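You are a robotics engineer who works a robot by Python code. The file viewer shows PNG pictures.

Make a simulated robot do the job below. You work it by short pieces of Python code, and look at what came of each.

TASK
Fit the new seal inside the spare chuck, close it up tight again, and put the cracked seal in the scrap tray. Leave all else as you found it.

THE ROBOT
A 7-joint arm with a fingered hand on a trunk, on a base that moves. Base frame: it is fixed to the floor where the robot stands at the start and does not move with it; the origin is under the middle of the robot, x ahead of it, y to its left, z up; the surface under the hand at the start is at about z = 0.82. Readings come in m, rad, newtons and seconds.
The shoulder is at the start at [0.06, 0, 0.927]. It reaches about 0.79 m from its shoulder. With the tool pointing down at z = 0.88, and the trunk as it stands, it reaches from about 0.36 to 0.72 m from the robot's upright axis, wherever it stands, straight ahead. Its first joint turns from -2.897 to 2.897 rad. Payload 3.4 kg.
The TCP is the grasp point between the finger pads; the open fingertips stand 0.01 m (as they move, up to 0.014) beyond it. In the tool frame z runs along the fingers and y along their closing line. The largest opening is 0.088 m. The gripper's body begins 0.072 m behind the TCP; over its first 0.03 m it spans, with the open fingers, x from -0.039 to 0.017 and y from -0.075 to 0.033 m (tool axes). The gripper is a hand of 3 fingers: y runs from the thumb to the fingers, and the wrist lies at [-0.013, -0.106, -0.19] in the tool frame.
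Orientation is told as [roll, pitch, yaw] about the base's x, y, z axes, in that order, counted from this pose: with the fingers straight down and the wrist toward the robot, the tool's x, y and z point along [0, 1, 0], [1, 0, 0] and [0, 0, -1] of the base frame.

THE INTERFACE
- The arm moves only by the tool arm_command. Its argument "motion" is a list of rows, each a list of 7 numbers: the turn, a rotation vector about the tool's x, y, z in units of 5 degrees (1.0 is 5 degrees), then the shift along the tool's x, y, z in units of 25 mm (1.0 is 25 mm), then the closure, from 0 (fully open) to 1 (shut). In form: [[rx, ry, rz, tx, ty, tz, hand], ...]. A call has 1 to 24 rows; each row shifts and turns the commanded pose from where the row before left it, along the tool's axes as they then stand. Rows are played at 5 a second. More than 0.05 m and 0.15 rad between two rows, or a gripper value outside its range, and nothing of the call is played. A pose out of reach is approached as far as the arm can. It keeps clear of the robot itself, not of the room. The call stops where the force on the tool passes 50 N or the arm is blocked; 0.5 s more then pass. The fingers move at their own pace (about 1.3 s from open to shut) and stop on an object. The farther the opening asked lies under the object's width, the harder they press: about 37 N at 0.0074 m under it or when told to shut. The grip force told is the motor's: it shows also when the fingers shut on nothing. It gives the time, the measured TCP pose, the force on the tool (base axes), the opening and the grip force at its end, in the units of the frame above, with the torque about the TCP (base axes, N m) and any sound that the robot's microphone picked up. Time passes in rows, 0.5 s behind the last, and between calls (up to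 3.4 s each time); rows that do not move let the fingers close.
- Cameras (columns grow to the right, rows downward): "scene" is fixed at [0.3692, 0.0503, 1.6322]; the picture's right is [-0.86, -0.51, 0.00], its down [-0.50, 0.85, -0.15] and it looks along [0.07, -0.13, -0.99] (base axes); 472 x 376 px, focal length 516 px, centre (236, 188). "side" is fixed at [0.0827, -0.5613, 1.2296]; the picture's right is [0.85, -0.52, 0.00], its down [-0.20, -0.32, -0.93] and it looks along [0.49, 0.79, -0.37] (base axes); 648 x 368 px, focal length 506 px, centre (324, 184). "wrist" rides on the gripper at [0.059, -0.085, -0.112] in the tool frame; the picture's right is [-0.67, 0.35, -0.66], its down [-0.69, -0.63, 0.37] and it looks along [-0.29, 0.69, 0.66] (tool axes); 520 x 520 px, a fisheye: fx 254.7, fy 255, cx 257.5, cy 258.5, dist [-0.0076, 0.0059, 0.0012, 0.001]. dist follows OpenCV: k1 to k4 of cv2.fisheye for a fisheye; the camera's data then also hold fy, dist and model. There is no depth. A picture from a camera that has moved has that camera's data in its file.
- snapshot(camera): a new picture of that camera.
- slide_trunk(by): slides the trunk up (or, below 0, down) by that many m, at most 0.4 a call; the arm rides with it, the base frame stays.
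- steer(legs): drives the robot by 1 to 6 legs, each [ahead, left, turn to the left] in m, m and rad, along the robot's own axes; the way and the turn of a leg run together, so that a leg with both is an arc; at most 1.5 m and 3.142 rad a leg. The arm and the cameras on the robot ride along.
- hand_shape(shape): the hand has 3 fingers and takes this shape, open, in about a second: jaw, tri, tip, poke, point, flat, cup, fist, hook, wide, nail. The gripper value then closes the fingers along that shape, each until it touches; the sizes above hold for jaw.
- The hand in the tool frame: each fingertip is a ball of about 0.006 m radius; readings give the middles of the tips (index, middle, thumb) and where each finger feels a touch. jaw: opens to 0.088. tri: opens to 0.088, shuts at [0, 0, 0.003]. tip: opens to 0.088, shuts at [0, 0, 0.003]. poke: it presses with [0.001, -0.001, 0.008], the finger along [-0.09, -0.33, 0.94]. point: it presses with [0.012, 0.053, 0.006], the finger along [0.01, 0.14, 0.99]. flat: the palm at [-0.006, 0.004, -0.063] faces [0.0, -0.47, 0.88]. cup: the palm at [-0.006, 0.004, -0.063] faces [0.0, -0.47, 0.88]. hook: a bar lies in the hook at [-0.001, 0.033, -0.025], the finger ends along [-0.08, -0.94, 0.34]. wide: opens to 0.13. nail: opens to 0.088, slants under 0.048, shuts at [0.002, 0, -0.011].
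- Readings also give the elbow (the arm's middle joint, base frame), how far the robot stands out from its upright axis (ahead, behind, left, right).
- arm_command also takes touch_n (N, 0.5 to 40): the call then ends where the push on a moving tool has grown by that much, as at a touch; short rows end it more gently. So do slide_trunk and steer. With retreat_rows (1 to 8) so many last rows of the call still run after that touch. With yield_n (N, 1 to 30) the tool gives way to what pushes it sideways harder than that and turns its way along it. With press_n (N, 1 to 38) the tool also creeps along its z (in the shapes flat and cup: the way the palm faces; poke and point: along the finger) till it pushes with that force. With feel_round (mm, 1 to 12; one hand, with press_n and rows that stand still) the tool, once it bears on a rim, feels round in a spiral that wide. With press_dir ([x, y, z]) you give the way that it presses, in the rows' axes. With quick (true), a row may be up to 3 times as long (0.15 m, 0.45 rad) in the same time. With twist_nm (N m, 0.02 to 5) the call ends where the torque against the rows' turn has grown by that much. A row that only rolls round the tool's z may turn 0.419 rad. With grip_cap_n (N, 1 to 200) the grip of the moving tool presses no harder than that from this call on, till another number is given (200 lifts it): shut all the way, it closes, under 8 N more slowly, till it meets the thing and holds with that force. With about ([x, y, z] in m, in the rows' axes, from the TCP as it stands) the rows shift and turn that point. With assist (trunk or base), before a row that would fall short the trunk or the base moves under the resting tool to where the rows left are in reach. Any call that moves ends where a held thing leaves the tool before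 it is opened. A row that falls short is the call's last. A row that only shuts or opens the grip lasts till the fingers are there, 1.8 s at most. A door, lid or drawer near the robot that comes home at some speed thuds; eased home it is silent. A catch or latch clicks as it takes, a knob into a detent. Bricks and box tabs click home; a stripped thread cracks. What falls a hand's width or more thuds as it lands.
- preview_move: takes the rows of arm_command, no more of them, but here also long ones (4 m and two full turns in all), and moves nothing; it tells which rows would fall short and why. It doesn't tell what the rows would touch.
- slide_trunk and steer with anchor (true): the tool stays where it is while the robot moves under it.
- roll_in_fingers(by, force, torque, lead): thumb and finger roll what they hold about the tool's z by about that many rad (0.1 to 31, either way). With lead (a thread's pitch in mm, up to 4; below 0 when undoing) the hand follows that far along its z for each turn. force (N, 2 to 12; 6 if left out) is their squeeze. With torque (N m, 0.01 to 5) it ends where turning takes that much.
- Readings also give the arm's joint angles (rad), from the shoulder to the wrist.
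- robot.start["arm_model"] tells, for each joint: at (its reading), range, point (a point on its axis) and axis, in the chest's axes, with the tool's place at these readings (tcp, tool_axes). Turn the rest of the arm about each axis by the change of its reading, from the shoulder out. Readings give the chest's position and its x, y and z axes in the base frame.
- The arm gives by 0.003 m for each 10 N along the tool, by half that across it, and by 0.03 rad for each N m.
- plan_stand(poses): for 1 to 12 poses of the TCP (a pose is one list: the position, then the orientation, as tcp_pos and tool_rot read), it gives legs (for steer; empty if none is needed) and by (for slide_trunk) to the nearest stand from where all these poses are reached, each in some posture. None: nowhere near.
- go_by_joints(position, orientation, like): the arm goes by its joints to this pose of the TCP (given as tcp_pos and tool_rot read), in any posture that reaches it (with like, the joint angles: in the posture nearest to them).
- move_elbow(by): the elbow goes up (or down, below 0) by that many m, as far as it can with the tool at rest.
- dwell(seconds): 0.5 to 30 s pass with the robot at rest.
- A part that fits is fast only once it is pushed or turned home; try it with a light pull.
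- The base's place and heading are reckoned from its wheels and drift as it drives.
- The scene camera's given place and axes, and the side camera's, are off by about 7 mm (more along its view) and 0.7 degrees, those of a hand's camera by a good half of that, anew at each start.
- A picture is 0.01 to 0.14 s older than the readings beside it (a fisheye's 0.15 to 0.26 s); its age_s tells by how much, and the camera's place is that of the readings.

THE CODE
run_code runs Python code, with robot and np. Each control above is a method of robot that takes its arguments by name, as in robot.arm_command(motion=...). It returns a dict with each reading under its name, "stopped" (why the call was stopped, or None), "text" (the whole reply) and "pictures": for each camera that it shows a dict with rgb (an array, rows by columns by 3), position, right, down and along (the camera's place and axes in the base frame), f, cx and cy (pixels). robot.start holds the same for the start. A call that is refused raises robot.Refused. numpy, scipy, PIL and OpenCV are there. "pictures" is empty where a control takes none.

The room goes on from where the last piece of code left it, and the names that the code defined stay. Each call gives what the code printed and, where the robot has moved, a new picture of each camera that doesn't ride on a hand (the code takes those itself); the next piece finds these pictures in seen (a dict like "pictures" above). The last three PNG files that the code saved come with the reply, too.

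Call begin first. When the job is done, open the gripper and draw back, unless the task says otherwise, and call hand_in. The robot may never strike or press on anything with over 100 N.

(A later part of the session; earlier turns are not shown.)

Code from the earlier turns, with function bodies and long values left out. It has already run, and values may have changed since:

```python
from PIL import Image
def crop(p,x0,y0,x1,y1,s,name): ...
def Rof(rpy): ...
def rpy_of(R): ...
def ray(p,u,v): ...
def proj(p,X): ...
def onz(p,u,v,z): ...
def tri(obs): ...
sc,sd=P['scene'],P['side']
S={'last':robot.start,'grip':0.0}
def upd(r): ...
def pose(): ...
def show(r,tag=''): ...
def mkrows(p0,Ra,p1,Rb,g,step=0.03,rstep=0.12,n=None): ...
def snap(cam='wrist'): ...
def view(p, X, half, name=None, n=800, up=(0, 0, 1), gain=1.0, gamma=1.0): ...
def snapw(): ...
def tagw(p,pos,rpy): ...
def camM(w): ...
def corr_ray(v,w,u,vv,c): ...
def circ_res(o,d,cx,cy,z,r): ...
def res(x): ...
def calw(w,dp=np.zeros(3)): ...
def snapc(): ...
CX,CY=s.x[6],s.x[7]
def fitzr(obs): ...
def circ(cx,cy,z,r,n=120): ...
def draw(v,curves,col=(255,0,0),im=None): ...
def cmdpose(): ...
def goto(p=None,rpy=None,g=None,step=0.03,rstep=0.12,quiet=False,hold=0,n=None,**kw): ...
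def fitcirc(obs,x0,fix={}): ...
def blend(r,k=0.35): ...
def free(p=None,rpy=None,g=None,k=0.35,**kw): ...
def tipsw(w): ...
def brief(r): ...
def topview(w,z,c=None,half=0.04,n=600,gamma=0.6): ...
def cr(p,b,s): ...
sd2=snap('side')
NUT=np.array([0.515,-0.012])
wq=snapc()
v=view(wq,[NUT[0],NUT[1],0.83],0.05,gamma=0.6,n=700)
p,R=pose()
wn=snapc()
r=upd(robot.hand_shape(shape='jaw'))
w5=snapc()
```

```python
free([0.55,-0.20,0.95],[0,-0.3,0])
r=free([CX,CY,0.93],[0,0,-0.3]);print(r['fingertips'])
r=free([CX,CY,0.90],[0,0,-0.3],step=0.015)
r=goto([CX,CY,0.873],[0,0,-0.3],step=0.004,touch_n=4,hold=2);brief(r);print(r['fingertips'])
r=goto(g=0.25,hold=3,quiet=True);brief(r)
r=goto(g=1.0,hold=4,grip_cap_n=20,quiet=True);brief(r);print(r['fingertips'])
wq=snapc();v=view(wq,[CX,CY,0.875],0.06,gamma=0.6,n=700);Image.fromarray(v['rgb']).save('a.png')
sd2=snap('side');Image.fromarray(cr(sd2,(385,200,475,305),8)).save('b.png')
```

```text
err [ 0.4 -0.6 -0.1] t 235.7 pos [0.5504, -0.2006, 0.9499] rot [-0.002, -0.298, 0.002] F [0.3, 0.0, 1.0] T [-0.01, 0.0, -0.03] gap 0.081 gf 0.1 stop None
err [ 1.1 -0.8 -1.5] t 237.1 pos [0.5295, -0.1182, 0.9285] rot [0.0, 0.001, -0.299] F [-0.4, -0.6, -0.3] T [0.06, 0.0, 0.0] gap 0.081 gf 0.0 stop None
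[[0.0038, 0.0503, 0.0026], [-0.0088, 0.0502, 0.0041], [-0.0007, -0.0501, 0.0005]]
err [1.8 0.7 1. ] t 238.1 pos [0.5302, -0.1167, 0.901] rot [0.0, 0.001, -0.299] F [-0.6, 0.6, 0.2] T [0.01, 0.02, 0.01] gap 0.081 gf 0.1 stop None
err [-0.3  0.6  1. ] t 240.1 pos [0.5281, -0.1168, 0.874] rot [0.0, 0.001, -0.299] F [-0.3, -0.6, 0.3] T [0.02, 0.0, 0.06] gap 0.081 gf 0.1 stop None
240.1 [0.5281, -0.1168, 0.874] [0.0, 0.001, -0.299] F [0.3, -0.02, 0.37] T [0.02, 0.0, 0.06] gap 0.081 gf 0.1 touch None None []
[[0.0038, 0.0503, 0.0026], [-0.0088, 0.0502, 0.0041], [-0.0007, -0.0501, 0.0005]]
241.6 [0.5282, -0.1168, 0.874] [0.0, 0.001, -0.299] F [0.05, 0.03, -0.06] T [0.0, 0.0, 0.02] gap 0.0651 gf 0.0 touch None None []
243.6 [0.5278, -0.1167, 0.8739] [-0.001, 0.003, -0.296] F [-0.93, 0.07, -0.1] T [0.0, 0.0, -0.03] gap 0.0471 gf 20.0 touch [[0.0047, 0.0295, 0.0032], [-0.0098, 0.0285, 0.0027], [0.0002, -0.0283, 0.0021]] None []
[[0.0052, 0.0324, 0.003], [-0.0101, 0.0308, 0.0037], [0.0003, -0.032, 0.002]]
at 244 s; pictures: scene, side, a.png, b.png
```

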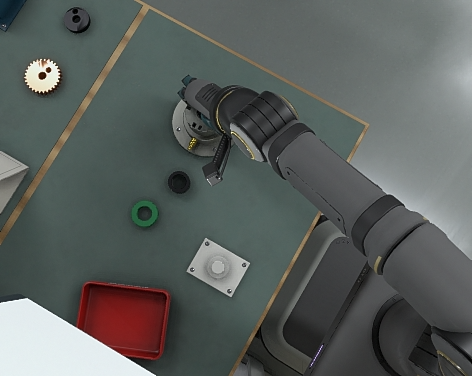

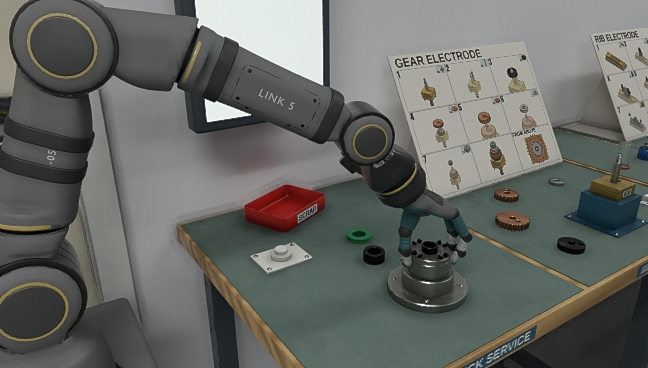

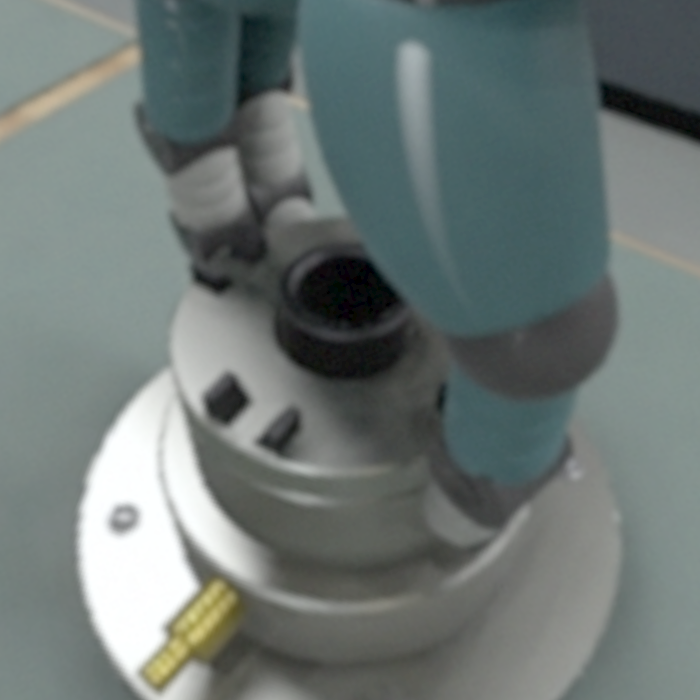

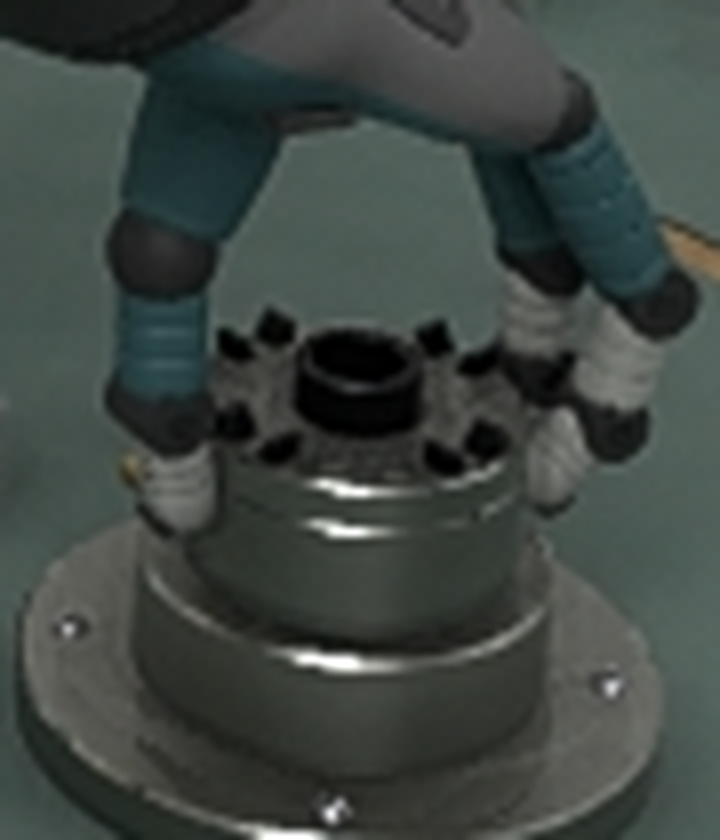

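```python
p,R=cmdpose();pc0=p.copy()
for dz in (0.002,0.005,0.010):
    r=goto(pc0+[0,0,dz],step=0.001,touch_n=8,hold=3,quiet=True);brief(r)
    if r['stopped'] or abs(r['mean force'][2])>8:break
wq=snapc();v=view(wq,[CX,CY,0.875],0.06,gamma=0.6,n=700);Image.fromarray(v['rgb']).save('a.png')
sd2=snap('side');Image.fromarray(cr(sd2,(385,200,475,305),8)).save('b.png')
```

```text
244.9 [0.5272, -0.118, 0.8735] [-0.001, 0.002, -0.298] F [-1.13, 0.0, -2.58] T [-0.02, 0.0, -0.01] gap 0.047 gf 19.8 touch [[0.0052, 0.0284, 0.0027], [-0.0088, 0.0285, 0.0031], [-0.0001, -0.0278, 0.0021]] None []
246.6 [0.5264, -0.1187, 0.8773] [-0.001, 0.002, -0.298] F [-2.12, 0.85, -3.57] T [-0.03, 0.0, 0.03] gap 0.047 gf 20.1 touch [[0.005, 0.0291, 0.0024], [-0.0094, 0.0281, 0.0032], [0.0001, -0.0276, 0.0019]] None []
248.6 [0.5272, -0.1177, 0.883] [-0.001, 0.002, -0.298] F [-2.1, 0.83, -3.28] T [0.02, 0.01, 0.02] gap 0.0471 gf 19.7 touch [[0.0048, 0.0295, 0.0033], [-0.0076, 0.0279, 0.0033], [-0.0002, -0.0282, 0.0021]] None []
at 249 s; pictures: scene, side, a.png, b.png
```

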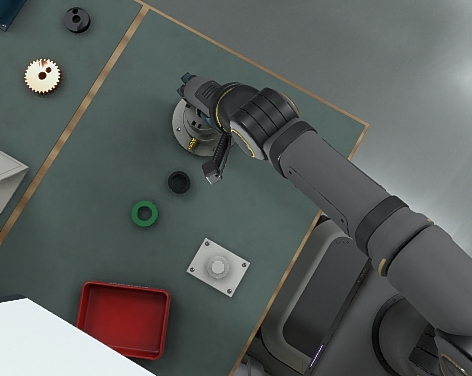

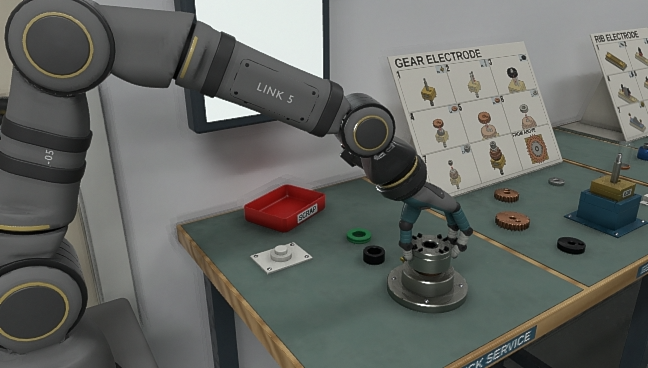

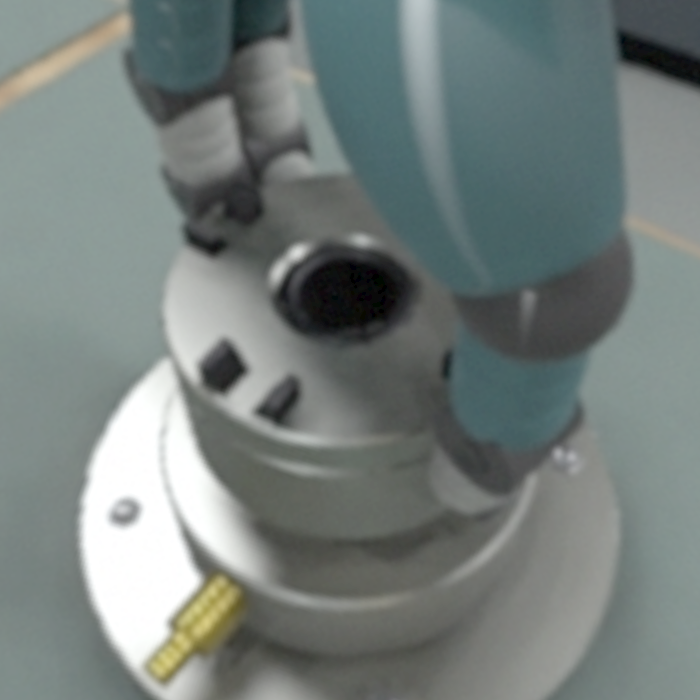

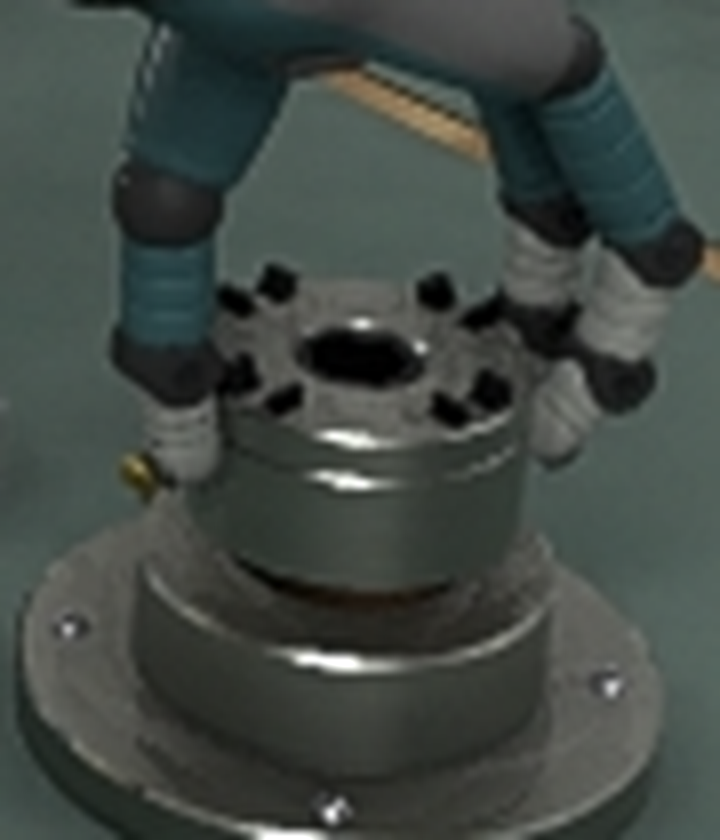

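```python
r=goto(pc0+[-0.001,0.0003,0.022],step=0.002,touch_n=6,hold=3,quiet=True);brief(r)
if not r['stopped']:
    r=goto(pc0+[-0.001,0.0003,0.06],step=0.003,touch_n=6,hold=3,quiet=True);brief(r)
wcv=snapc();v=view(wcv,[CX,CY,0.895],0.08,gamma=0.6,n=900);Image.fromarray(v['rgb']).save('a.png')
sd2=snap('side');Image.fromarray(cr(sd2,(385,170,475,305),7)).save('b.png')
```

```text
250.8 [0.5271, -0.1179, 0.8956] [-0.001, 0.002, -0.298] F [0.03, -0.03, -3.19] T [0.01, -0.02, 0.01] gap 0.0469 gf 20.1 touch [[0.0048, 0.0298, 0.0039], [-0.0073, 0.0275, 0.0025], [0.0002, -0.028, 0.0013]] None []
254.2 [0.5279, -0.1165, 0.9333] [-0.001, 0.002, -0.298] F [0.27, -0.12, -2.58] T [-0.01, 0.01, 0.02] gap 0.0469 gf 20.3 touch [[0.0052, 0.0293, 0.0035], [-0.0087, 0.0275, 0.0031], [0.0025, -0.0282, 0.0021]] None []
at 254 s; pictures: scene, side, a.png, b.png
```

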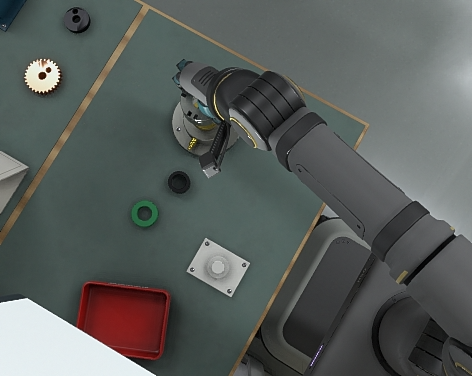

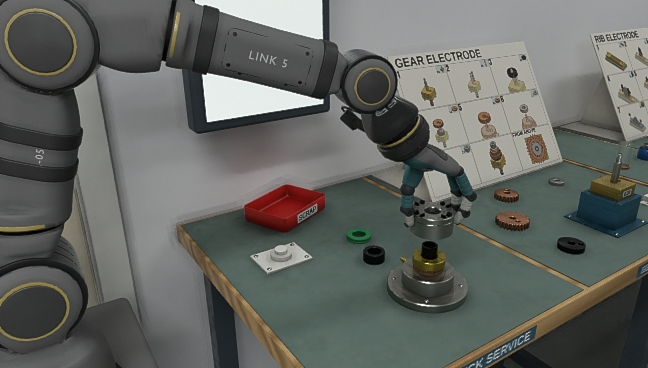

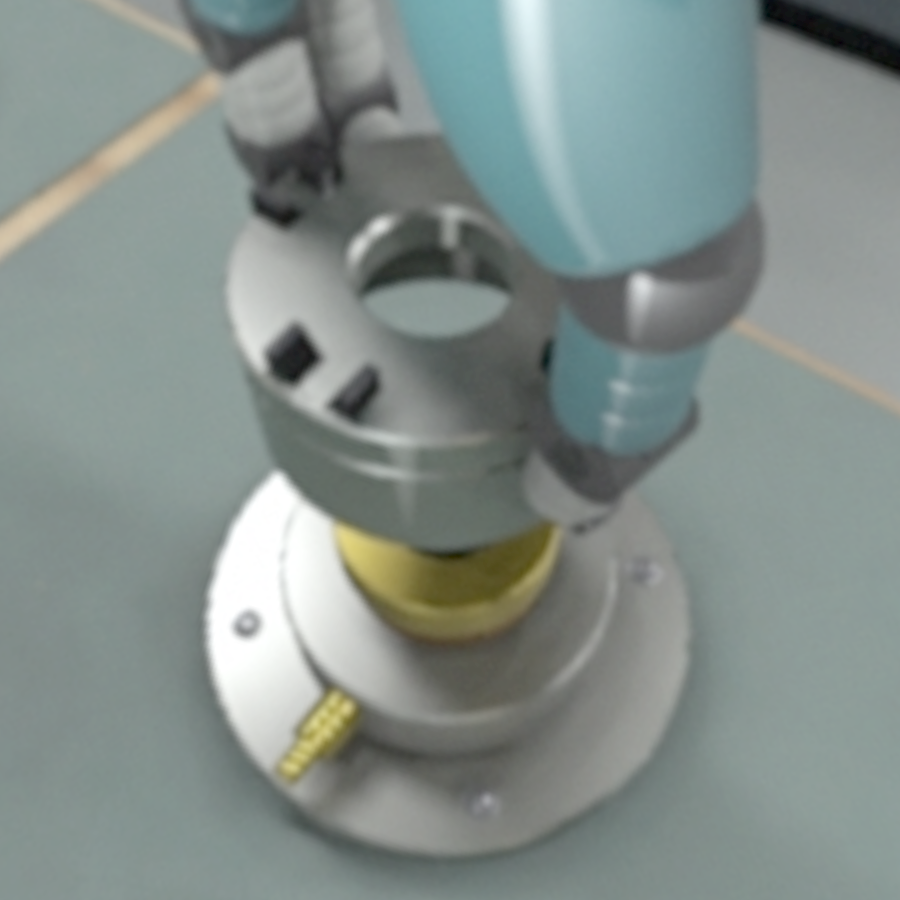

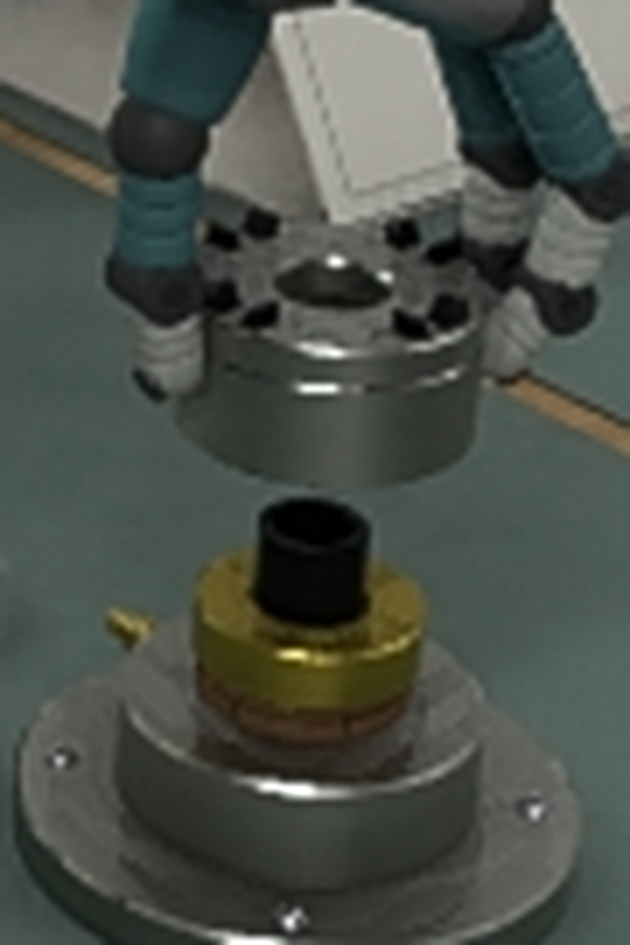

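```python
print(onz(sc,100,80,0.82),onz(sc,40,180,0.82))
COV=np.array([0.612,-0.015])
free([COV[0],COV[1],0.935],[0,0,-0.3],step=0.015)
free([COV[0],COV[1],0.853],[0,0,-0.3],step=0.015)
r=goto([COV[0],COV[1],0.832],step=0.001,touch_n=4);brief(r)
r=upd(robot.dwell(seconds=0.6));brief(r)
wq=snapc();v=view(wq,[COV[0],COV[1],0.84],0.06,gamma=0.6,n=700);Image.fromarray(v['rgb']).save('a.png')
```

```text
[ 0.7135 -0.0946  0.82  ] [0.706  0.0939 0.82  ]
err [-0.6  0.1  0.2] t 256.6 pos [0.6114, -0.0149, 0.9352] rot [-0.001, 0.004, -0.298] F [-0.2, 0.8, -3.0] T [-0.03, 0.02, -0.03] gap 0.0465 gf 19.7 stop None
err [-0.4 -1.1 -1.1] t 259.1 pos [0.6116, -0.0161, 0.8519] rot [-0.001, 0.002, -0.298] F [-0.2, -0.2, -2.6] T [-0.02, 0.02, 0.0] gap 0.0465 gf 20.1 stop None
err [ 0.8 -0.1  7.4] t 263.2 pos [0.6128, -0.0151, 0.8394] rot [-0.001, 0.002, -0.298] F [-0.2, 0.1, -1.3] T [0.0, -0.04, -0.01] gap 0.0465 gf 20.3 stop stopped in row 18: the force on the tool changed by as much as was asked; the commanded pose now lies on the row's line, as far along as the tool got
263.2 [0.6128, -0.0151, 0.8394] [-0.001, 0.002, -0.298] F [-0.2, 0.1, -1.3] T [0.0, -0.04, -0.01] gap 0.0465 gf 20.3 touch [[0.0048, 0.0282, 0.0043], [-0.0075, 0.0278, 0.0024], [-0.0004, -0.0282, 0.0019]] stopped in row 18: the force on the tool changed by as much as was asked; the commanded pose now lies on the row's line, as far along as the tool got []
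263.8 [0.6128, -0.0151, 0.8394] [-0.001, 0.002, -0.298] F [0.23, -0.69, -1.06] T [0.02, 0.0, -0.03] gap 0.0465 gf 20.9 touch [[0.0046, 0.0284, 0.0039], [-0.0079, 0.0281, 0.0044], [0.0003, -0.0274, 0.0018]] None []
at 264 s; pictures: scene, side, a.png
```

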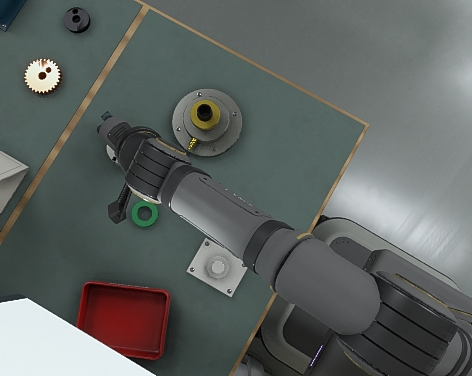

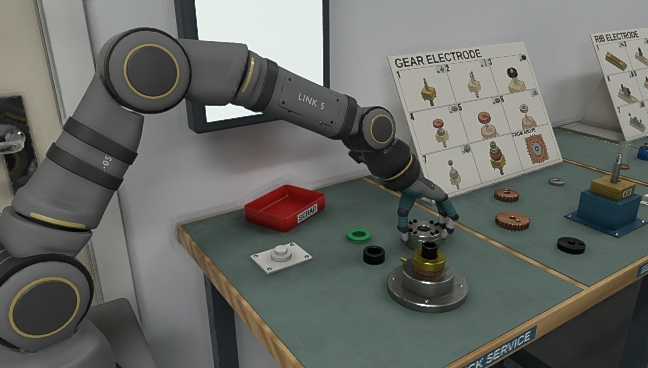

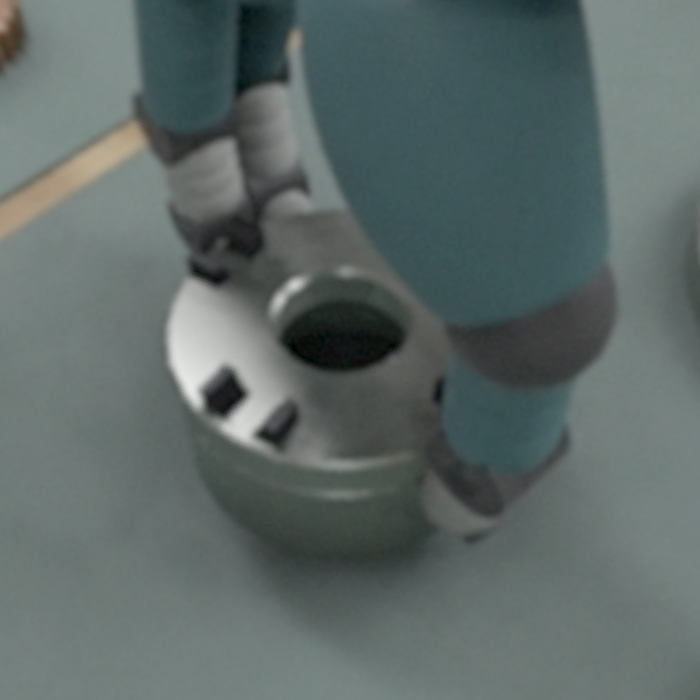

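```python
r=upd(robot.arm_command(motion=[[0,0,0,0,0,0.0006/0.025,1]]+[[0,0,0,0,0,0,1]]*2));brief(r)
COVP=pose()
r=goto(g=0.15,hold=4,quiet=True);brief(r)
p,R=pose()
free([p[0],p[1],0.89],[0,0,-0.3],step=0.01,k=0.5)
wcov=snapc()
free([p[0]-0.02,p[1],0.94],[0,0,-0.3])
free([0.5446,-0.1418,0.925],[0,0,0],hold=3)
w6=snapc()
free([0.55,-0.20,0.95],[0,-0.3,0])
free([0.55,-0.20,0.875],[0,-0.6,0],hold=3)
w7=snapc()
v7=view(w7,[CX,CY,0.868],0.04,'b.png',gamma=0.6,n=900)
v6=view(w6,[CX,CY,0.868],0.04,'a.png',gamma=0.6,n=900)
```

```text
264.4 [0.6128, -0.015, 0.8394] [-0.001, 0.002, -0.298] F [-0.8, -0.59, -1.23] T [-0.01, -0.01, -0.03] gap 0.0465 gf 19.9 touch [[0.0046, 0.0293, 0.0044], [-0.0079, 0.0284, 0.003], [0.0, -0.0276, 0.0019]] None []
266.4 [0.6129, -0.016, 0.8379] [-0.001, 0.002, -0.298] F [-0.22, -0.2, -0.29] T [0.01, 0.0, 0.0] gap 0.0757 gf 0.0 touch None None []
err [-0.6 -1.2 -1.9] t 268.1 pos [0.6123, -0.0172, 0.8881] rot [-0.001, 0.002, -0.298] F [-0.7, 0.2, -0.5] T [-0.02, 0.0, -0.01] gap 0.0757 gf 0.0 stop None
err [-1.1  0.1 -0.1] t 269.1 pos [0.5918, -0.0159, 0.9399] rot [-0.001, -0.011, -0.308] F [0.4, 0.3, 0.2] T [0.0, 0.01, -0.01] gap 0.0757 gf 0.1 stop None
err [-1.2 -0.6 -1.4] t 270.7 pos [0.5434, -0.1424, 0.9236] rot [0.003, -0.004, -0.001] F [-0.3, -0.2, -0.1] T [0.02, 0.01, -0.01] gap 0.0757 gf 0.1 stop None
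err [-0.5  0.   0. ] t 271.9 pos [0.5495, -0.2, 0.95] rot [-0.003, -0.298, -0.001] F [-0.2, -0.6, -0.4] T [-0.01, 0.0, 0.01] gap 0.0757 gf 0.2 stop None
err [ 0.9 -0.7 -0.8] t 273.2 pos [0.5509, -0.2007, 0.8742] rot [0.0, -0.603, 0.0] F [0.3, -0.8, 0.7] T [0.04, 0.01, 0.02] gap 0.0757 gf 0.1 stop None
at 273 s; pictures: scene, side, b.png, a.png
```

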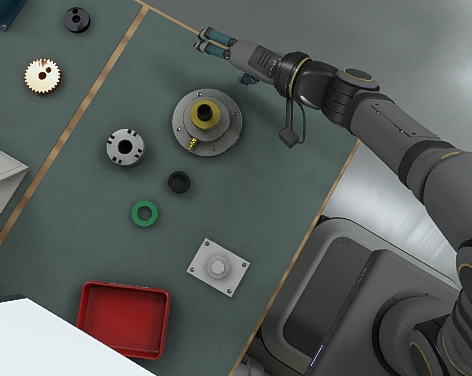

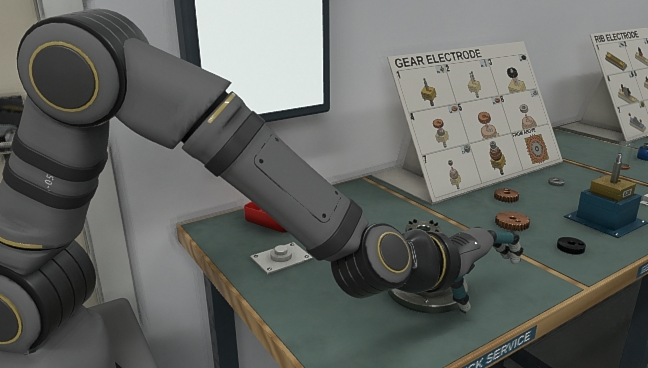

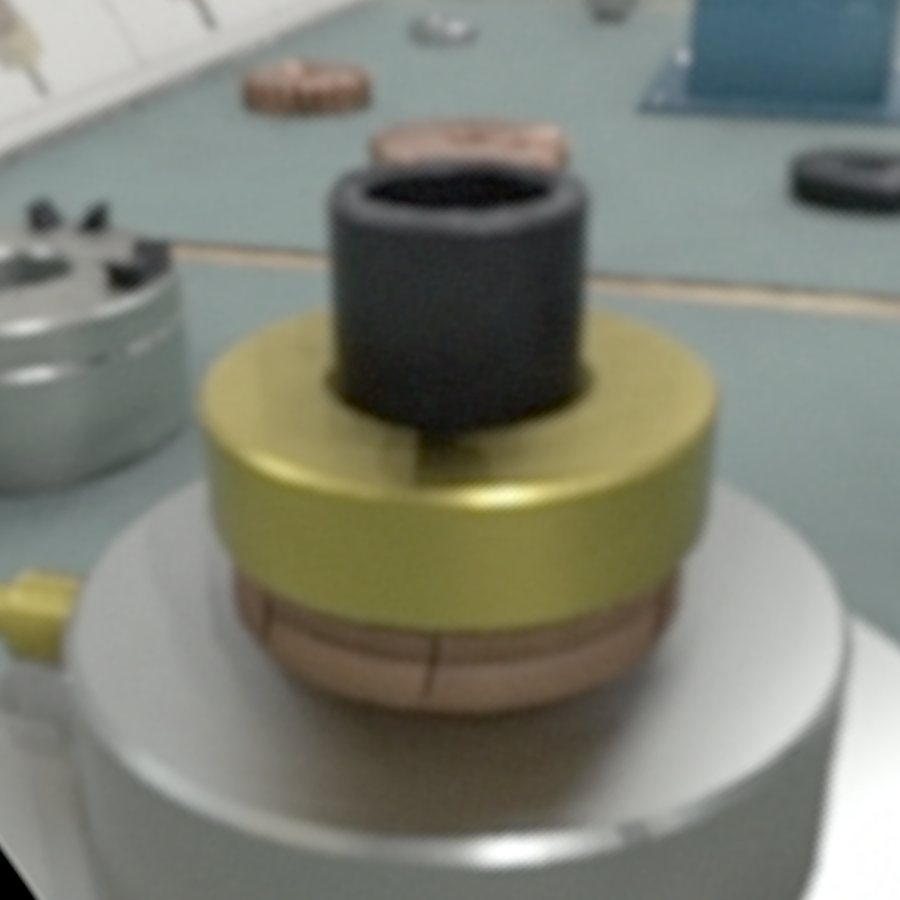

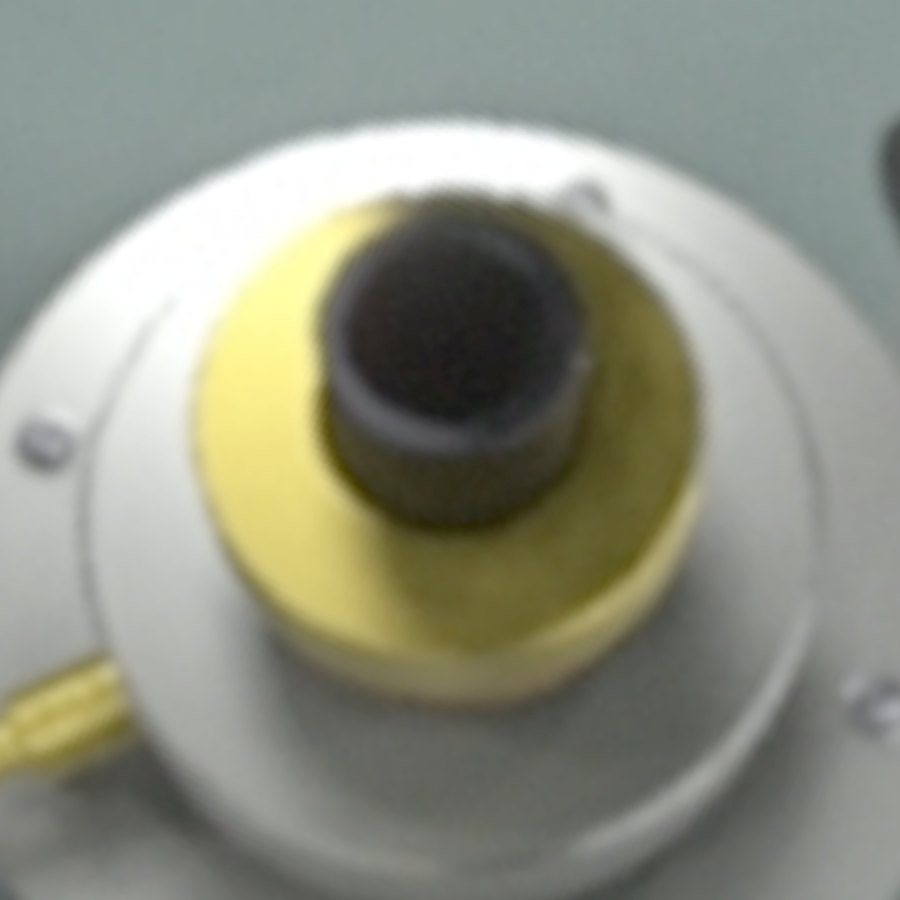

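```python
print('spindle top',fitcirc([(v7,[(331,200),(588,200),(460,160),(460,236)]),(v6,[(320,330),(590,330),(455,207),(455,452)])],[CX,CY,0.89,0.01]))
print('brass top',fitcirc([(v7,[(201,400),(719,395),(460,497),(325,313),(600,312)]),(v6,[(195,420),(703,415),(450,655),(450,190)])],[CX,CY,0.873,0.022]))
print('brass bottom',fitcirc([(v7,[(215,510),(707,505),(460,632)]),(v6,[(450,700)])],[CX,CY,0.861,0.022],fix={0:CX,1:CY}))
print('seal bottom',fitcirc([(v7,[(238,600),(682,595),(460,712)])],[CX,CY,0.853,0.02],fix={0:CX,1:CY}))
print('body top',fitcirc([(v7,[(72,660),(848,650),(460,845)]),(v6,[(88,530),(826,525),(450,880)])],[CX,CY,0.853,0.035]))
free([0.55,-0.20,0.95],[0,-0.3,0])
r=free([CX,CY,0.93],[0,0,-0.3],g=0.2)
r=free([CX,CY,0.90],[0,0,-0.3],step=0.015)
r=free([CX,CY,0.8715],[0,0,-0.3],step=0.004,touch_n=4,hold=2);print(r['fingertips'])
r=goto(g=0.42,hold=3,quiet=True);brief(r)
r=goto(g=1.0,hold=4,grip_cap_n=15,quiet=True);brief(r);print(r['fingertips'])
wq=snapc();v=view(wq,[CX,CY,0.875],0.05,gamma=0.6,n=700);Image.fromarray(v['rgb']).save('a.png')
sd2=snap('side');Image.fromarray(cr(sd2,(385,200,475,305),8)).save('b.png')
```

```text
spindle top (array([ 0.5291, -0.1181,  0.891 ,  0.0106]), array([-0.02, -0.16,  0.23,  0.35, -0.09,  0.03,  0.1 , -0.02]))
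brass top (array([ 0.5294, -0.1179,  0.8744,  0.022 ]), array([ 0.18,  0.42, -0.04, -0.14,  0.2 , -0.02, -0.27, -0.11, -0.25]))
brass bottom (array([ 0.5284, -0.1174,  0.8634,  0.0219]), array([-0.89,  1.07,  0.19, -0.28]))
seal bottom (array([ 0.5284, -0.1174,  0.8549,  0.0205]), array([-0.92,  0.83,  0.15]))
body top (array([ 0.528 , -0.118 ,  0.8545,  0.0351]), array([-0.3 ,  0.18, -0.13,  0.08, -0.21,  0.34]))
err [ 1.4  0.9 -0.4] t 275.2 pos [0.5514, -0.1991, 0.9496] rot [-0.003, -0.299, -0.001] F [-0.1, 0.4, 0.0] T [-0.01, 0.01, -0.02] gap 0.0757 gf 0.1 stop None
err [-0.6  0.7  0. ] t 276.9 pos [0.5278, -0.1167, 0.93] rot [0.001, 0.002, -0.3] F [-0.2, -0.2, 0.4] T [0.0, -0.02, 0.03] gap 0.0702 gf 0.1 stop None
err [-1.6  0.5  0.5] t 278.0 pos [0.5268, -0.1169, 0.9005] rot [0.001, 0.002, -0.3] F [0.2, -0.2, -0.4] T [-0.03, 0.01, -0.01] gap 0.0702 gf 0.0 stop None
err [ 1.1 -0.3  0.1] t 280.2 pos [0.5295, -0.1177, 0.8716] rot [0.001, 0.002, -0.3] F [0.8, -0.2, -0.3] T [0.05, 0.0, 0.0] gap 0.0702 gf 0.0 stop None
[[0.0048, 0.0403, 0.0031], [-0.0088, 0.041, 0.003], [0.0005, -0.0422, 0.0032]]
281.8 [0.5295, -0.1176, 0.8716] [0.001, 0.002, -0.3] F [0.16, -0.15, -0.08] T [-0.04, 0.0, 0.02] gap 0.0514 gf 0.1 touch None None []
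283.4 [0.5296, -0.1175, 0.8714] [0.001, 0.002, -0.3] F [0.32, 0.19, 0.04] T [-0.06, -0.02, -0.01] gap 0.0363 gf 15.2 touch [[0.0047, 0.0209, 0.0035], [-0.0094, 0.0204, 0.0031], [-0.0001, -0.0225, 0.0021]] None []
[[0.0055, 0.0236, 0.0025], [-0.0098, 0.0239, 0.0033], [-0.0007, -0.0269, 0.0019]]
at 283 s; pictures: scene, side, a.png, b.png
```

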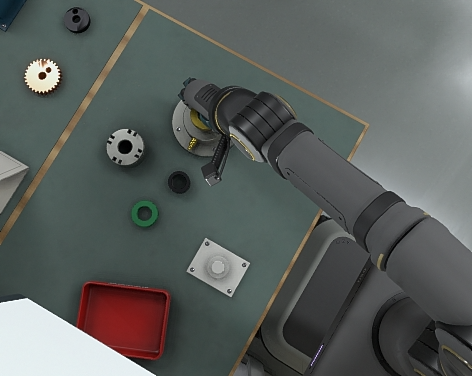

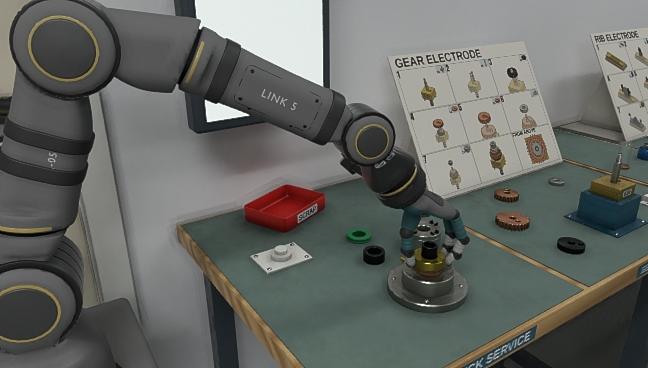

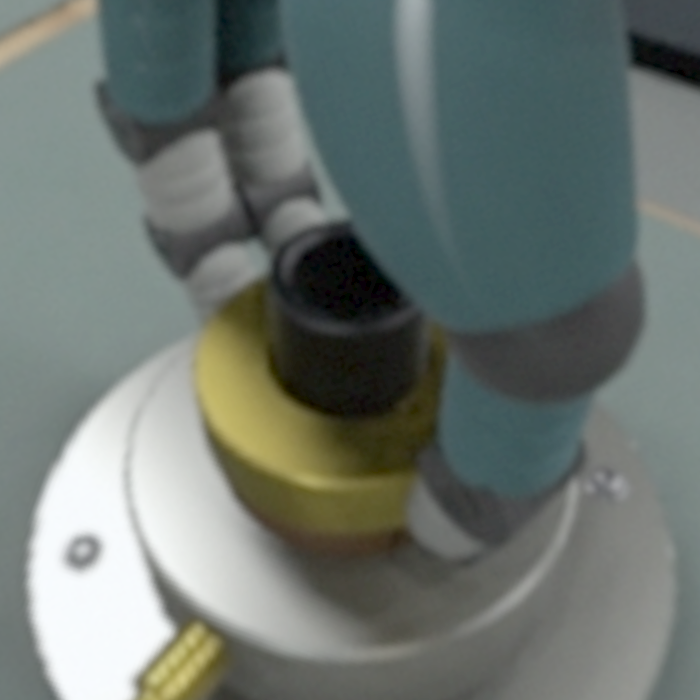

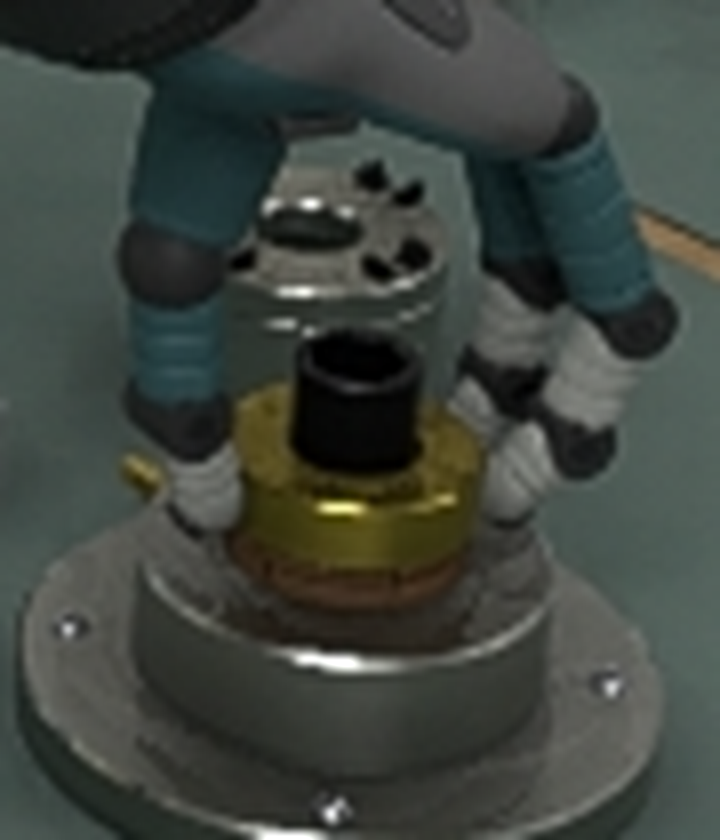

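```python
r=goto(g=0.42,hold=3,quiet=True);brief(r)
r=goto([CX,CY,0.8735],quiet=True,hold=1)
r=goto(g=1.0,hold=4,grip_cap_n=15,quiet=True);brief(r)
pb0=cmdpose()[0].copy()
r=goto(pb0+[0,0,0.008],step=0.001,touch_n=6,hold=3,quiet=True);brief(r)
if not r['stopped']:
    r=goto(pb0+[0,0,0.05],step=0.003,touch_n=6,hold=3,quiet=True);brief(r)
wbr=snapc();v=view(wbr,[CX,CY,0.89],0.06,gamma=0.6,n=800);Image.fromarray(v['rgb']).save('a.png')
sd2=snap('side');Image.fromarray(cr(sd2,(385,170,475,305),7)).save('b.png')
```

```text
285.2 [0.5295, -0.1176, 0.8715] [0.001, 0.002, -0.3] F [0.15, -0.04, -0.05] T [-0.01, 0.0, -0.01] gap 0.0508 gf 0.1 touch None None []
287.4 [0.5288, -0.117, 0.8728] [0.001, 0.002, -0.3] F [0.47, -0.15, -0.2] T [0.02, -0.03, 0.01] gap 0.0364 gf 15.4 touch [[0.0038, 0.0213, 0.0033], [-0.0077, 0.0207, 0.0038], [0.0003, -0.0233, 0.0026]] None []
290.0 [0.5292, -0.1174, 0.88] [0.001, 0.002, -0.3] F [0.74, -1.02, -1.35] T [0.01, -0.04, 0.0] gap 0.0366 gf 15.1 touch [[0.0051, 0.0208, 0.0031], [-0.0084, 0.0207, 0.0043], [0.0001, -0.0231, 0.0025]] None []
293.8 [0.5287, -0.1179, 0.9226] [0.001, 0.002, -0.3] F [0.09, 0.16, -1.3] T [-0.02, -0.02, 0.0] gap 0.0363 gf 14.7 touch [[0.0035, 0.0209, 0.0031], [-0.0097, 0.0199, 0.0041], [0.0004, -0.0235, 0.0021]] None []
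at 294 s; pictures: scene, side, a.png, b.png
```

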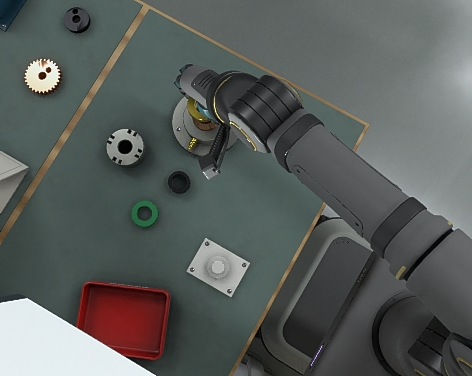

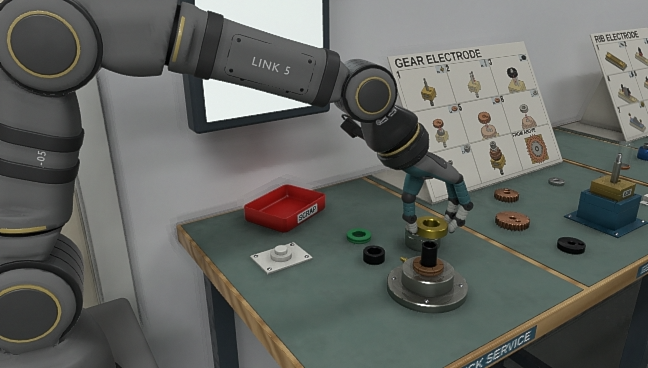

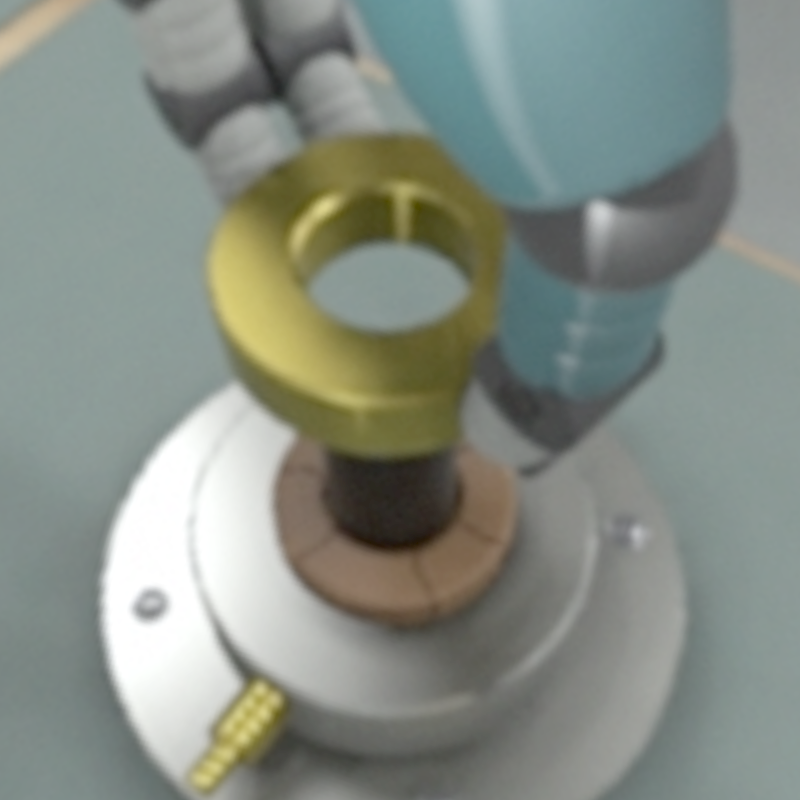

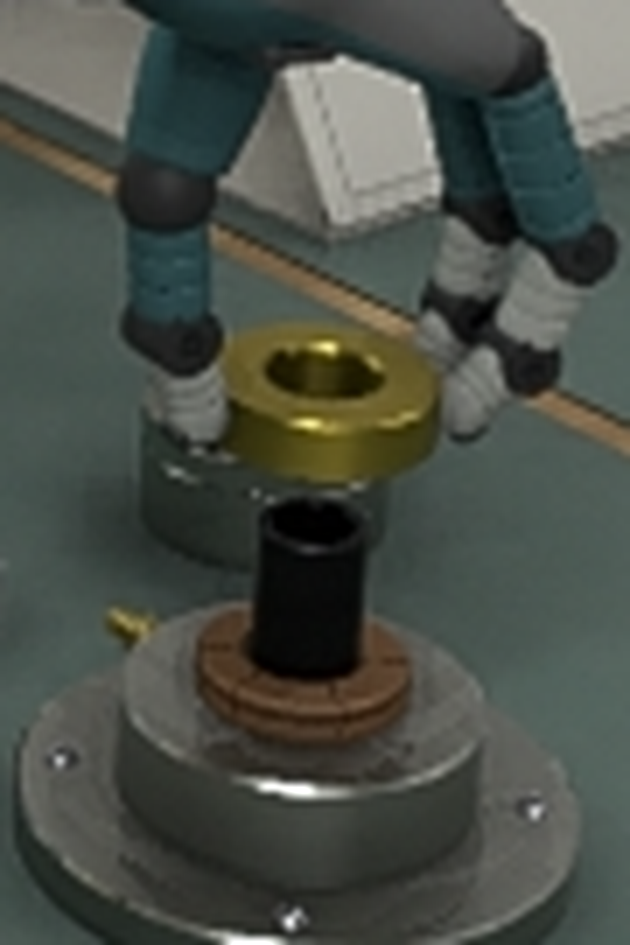

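```python
BR=np.array([0.618,0.08])
free([BR[0],BR[1],0.925],[0,0,-0.3],step=0.02)
free([BR[0],BR[1],0.843],[0,0,-0.3],step=0.015)
r=goto([BR[0],BR[1],0.822],step=0.001,touch_n=3.5);brief(r)
r=upd(robot.dwell(seconds=0.6));brief(r)
wq=snapc();v=view(wq,[BR[0],BR[1],0.83],0.05,gamma=0.6,n=700);Image.fromarray(v['rgb']).save('a.png')
```

```text
err [ 0.5 -0.6 -1. ] t 296.5 pos [0.6185, 0.0794, 0.924] rot [-0.002, 0.003, -0.3] F [-0.1, 0.0, -1.1] T [0.01, -0.03, -0.01] gap 0.0363 gf 15.0 stop None
err [ 0.9 -1.1  0. ] t 299.1 pos [0.6189, 0.0789, 0.843] rot [0.0, 0.001, -0.3] F [0.1, 1.2, -0.6] T [-0.03, -0.01, 0.0] gap 0.0363 gf 14.7 stop None
err [ 1.3 -0.6  7.6] t 303.1 pos [0.6193, 0.0794, 0.8296] rot [0.0, 0.001, -0.3] F [-0.9, -0.2, -0.3] T [0.0, 0.02, 0.01] gap 0.0363 gf 15.4 stop stopped in row 17: the force on the tool changed by as much as was asked; the commanded pose now lies on the row's line, as far along as the tool got
303.1 [0.6193, 0.0794, 0.8296] [0.0, 0.001, -0.3] F [-0.9, -0.2, -0.3] T [0.0, 0.02, 0.01] gap 0.0363 gf 15.4 touch [[0.0037, 0.0216, 0.0022], [-0.008, 0.0205, 0.0032], [-0.0002, -0.0231, 0.0027]] stopped in row 17: the force on the tool changed by as much as was asked; the commanded pose now lies on the row's line, as far along as the tool got []
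303.7 [0.6188, 0.0794, 0.8295] [0.002, 0.001, -0.299] F [0.35, -0.14, -0.1] T [0.03, -0.01, 0.06] gap 0.0363 gf 15.2 touch [[0.0036, 0.0213, 0.0026], [-0.0076, 0.0201, 0.0036], [0.0001, -0.0226, 0.0034]] None []
at 304 s; pictures: scene, side, a.png
```

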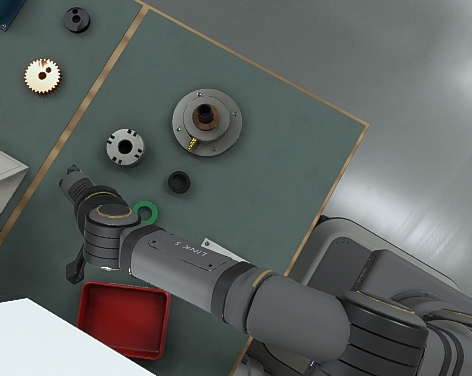

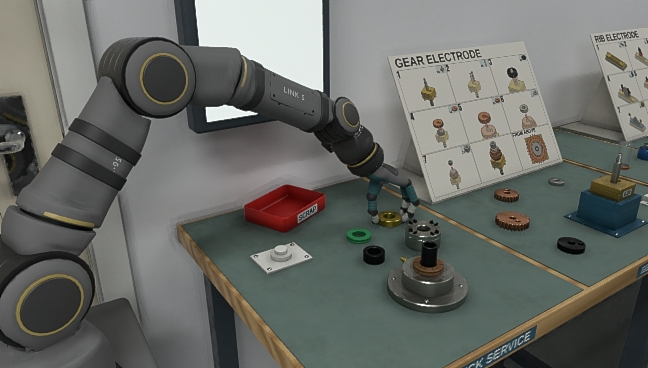

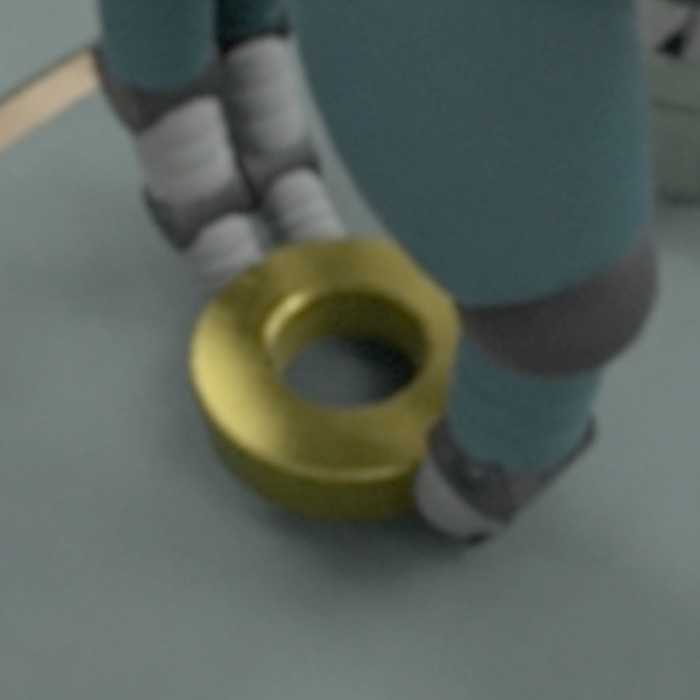

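```python
BRP=pose()
r=goto(g=0.36,hold=4,quiet=True);brief(r)
p,R=pose()
free([p[0],p[1],0.875],[0,0,-0.3],step=0.01,k=0.5)
wbrs=snapc()
free([p[0],p[1],0.93],[0,0,-0.3])
r=free([CX,CY,0.93],[0,0,-0.3],g=0.44)
r=free([CX,CY,0.90],[0,0,-0.3],step=0.015)
r=free([CX,CY,0.872],[0,0,-0.3],step=0.004,touch_n=4,hold=2);print(r['fingertips'])
r=goto([CX,CY,0.856],step=0.0007,touch_n=2.5);brief(r)
r=upd(robot.dwell(seconds=0.6));brief(r);print(r['fingertips'])
wq=snapc();v=view(wq,[CX,CY,0.865],0.05,gamma=0.6,n=700);Image.fromarray(v['rgb']).save('a.png')
sd2=snap('side');Image.fromarray(cr(sd2,(385,215,475,305),9)).save('b.png')
```

```text
306.1 [0.618, 0.0805, 0.8296] [-0.001, -0.002, -0.301] F [0.41, -0.01, 1.12] T [-0.01, -0.06, 0.04] gap 0.0559 gf 0.1 touch [None, [-0.0065, 0.0337, 0.0097], None] None []
err [-1.7  1.3  0. ] t 307.7 pos [0.6163, 0.0818, 0.875] rot [-0.001, -0.002, -0.299] F [0.9, -0.1, -0.5] T [0.03, -0.03, -0.03] gap 0.0559 gf 0.1 stop None
err [-0.4 -0.9 -0.1] t 308.7 pos [0.6176, 0.0796, 0.9299] rot [-0.001, -0.002, -0.301] F [0.4, -0.4, -0.3] T [0.04, -0.02, -0.01] gap 0.0559 gf 0.0 stop None
err [-0.2 -0.7 -1.8] t 311.5 pos [0.5282, -0.1181, 0.9282] rot [-0.001, 0.0, -0.301] F [0.3, -0.2, -0.1] T [-0.02, -0.03, 0.03] gap 0.0487 gf 0.1 stop None
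err [ 0.1 -0.   0.4] t 312.4 pos [0.5285, -0.1174, 0.9004] rot [-0.001, -0.002, -0.301] F [-0.7, -0.6, -0.2] T [-0.02, -0.02, 0.06] gap 0.0486 gf 0.0 stop None
err [0.2 0.8 0.8] t 314.5 pos [0.5286, -0.1166, 0.8728] rot [-0.001, -0.002, -0.301] F [0.2, 0.5, 0.9] T [-0.02, -0.04, -0.01] gap 0.0486 gf 0.2 stop None
[[0.0051, 0.0301, 0.0038], [-0.0086, 0.031, 0.0031], [0.0, -0.0311, 0.0034]]
err [1.2 1.9 7.8] t 318.3 pos [0.5296, -0.1155, 0.8638] rot [-0.001, -0.002, -0.301] F [-1.2, -0.5, 1.2] T [-0.03, -0.03, 0.0] gap 0.0482 gf 0.0 stop stopped in row 16: the force on the tool changed by as much as was asked; the commanded pose now lies on the row's line, as far along as the tool got
318.3 [0.5296, -0.1155, 0.8638] [-0.001, -0.002, -0.301] F [-1.2, -0.5, 1.2] T [-0.03, -0.03, 0.0] gap 0.0482 gf 0.0 touch [None, [-0.0073, 0.0306, 0.0095], None] stopped in row 16: the force on the tool changed by as much as was asked; the commanded pose now lies on the row's line, as far along as the tool got []
318.9 [0.5299, -0.1159, 0.8638] [-0.001, -0.002, -0.299] F [-0.3, 0.25, 0.84] T [0.0, -0.02, 0.01] gap 0.0481 gf 0.1 touch [None, [-0.0067, 0.0304, 0.0097], None] None []
[[0.0051, 0.0301, 0.0038], [-0.0086, 0.031, 0.0031], [0.0, -0.0311, 0.0034]]
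at 319 s; pictures: scene, side, a.png, b.png
```

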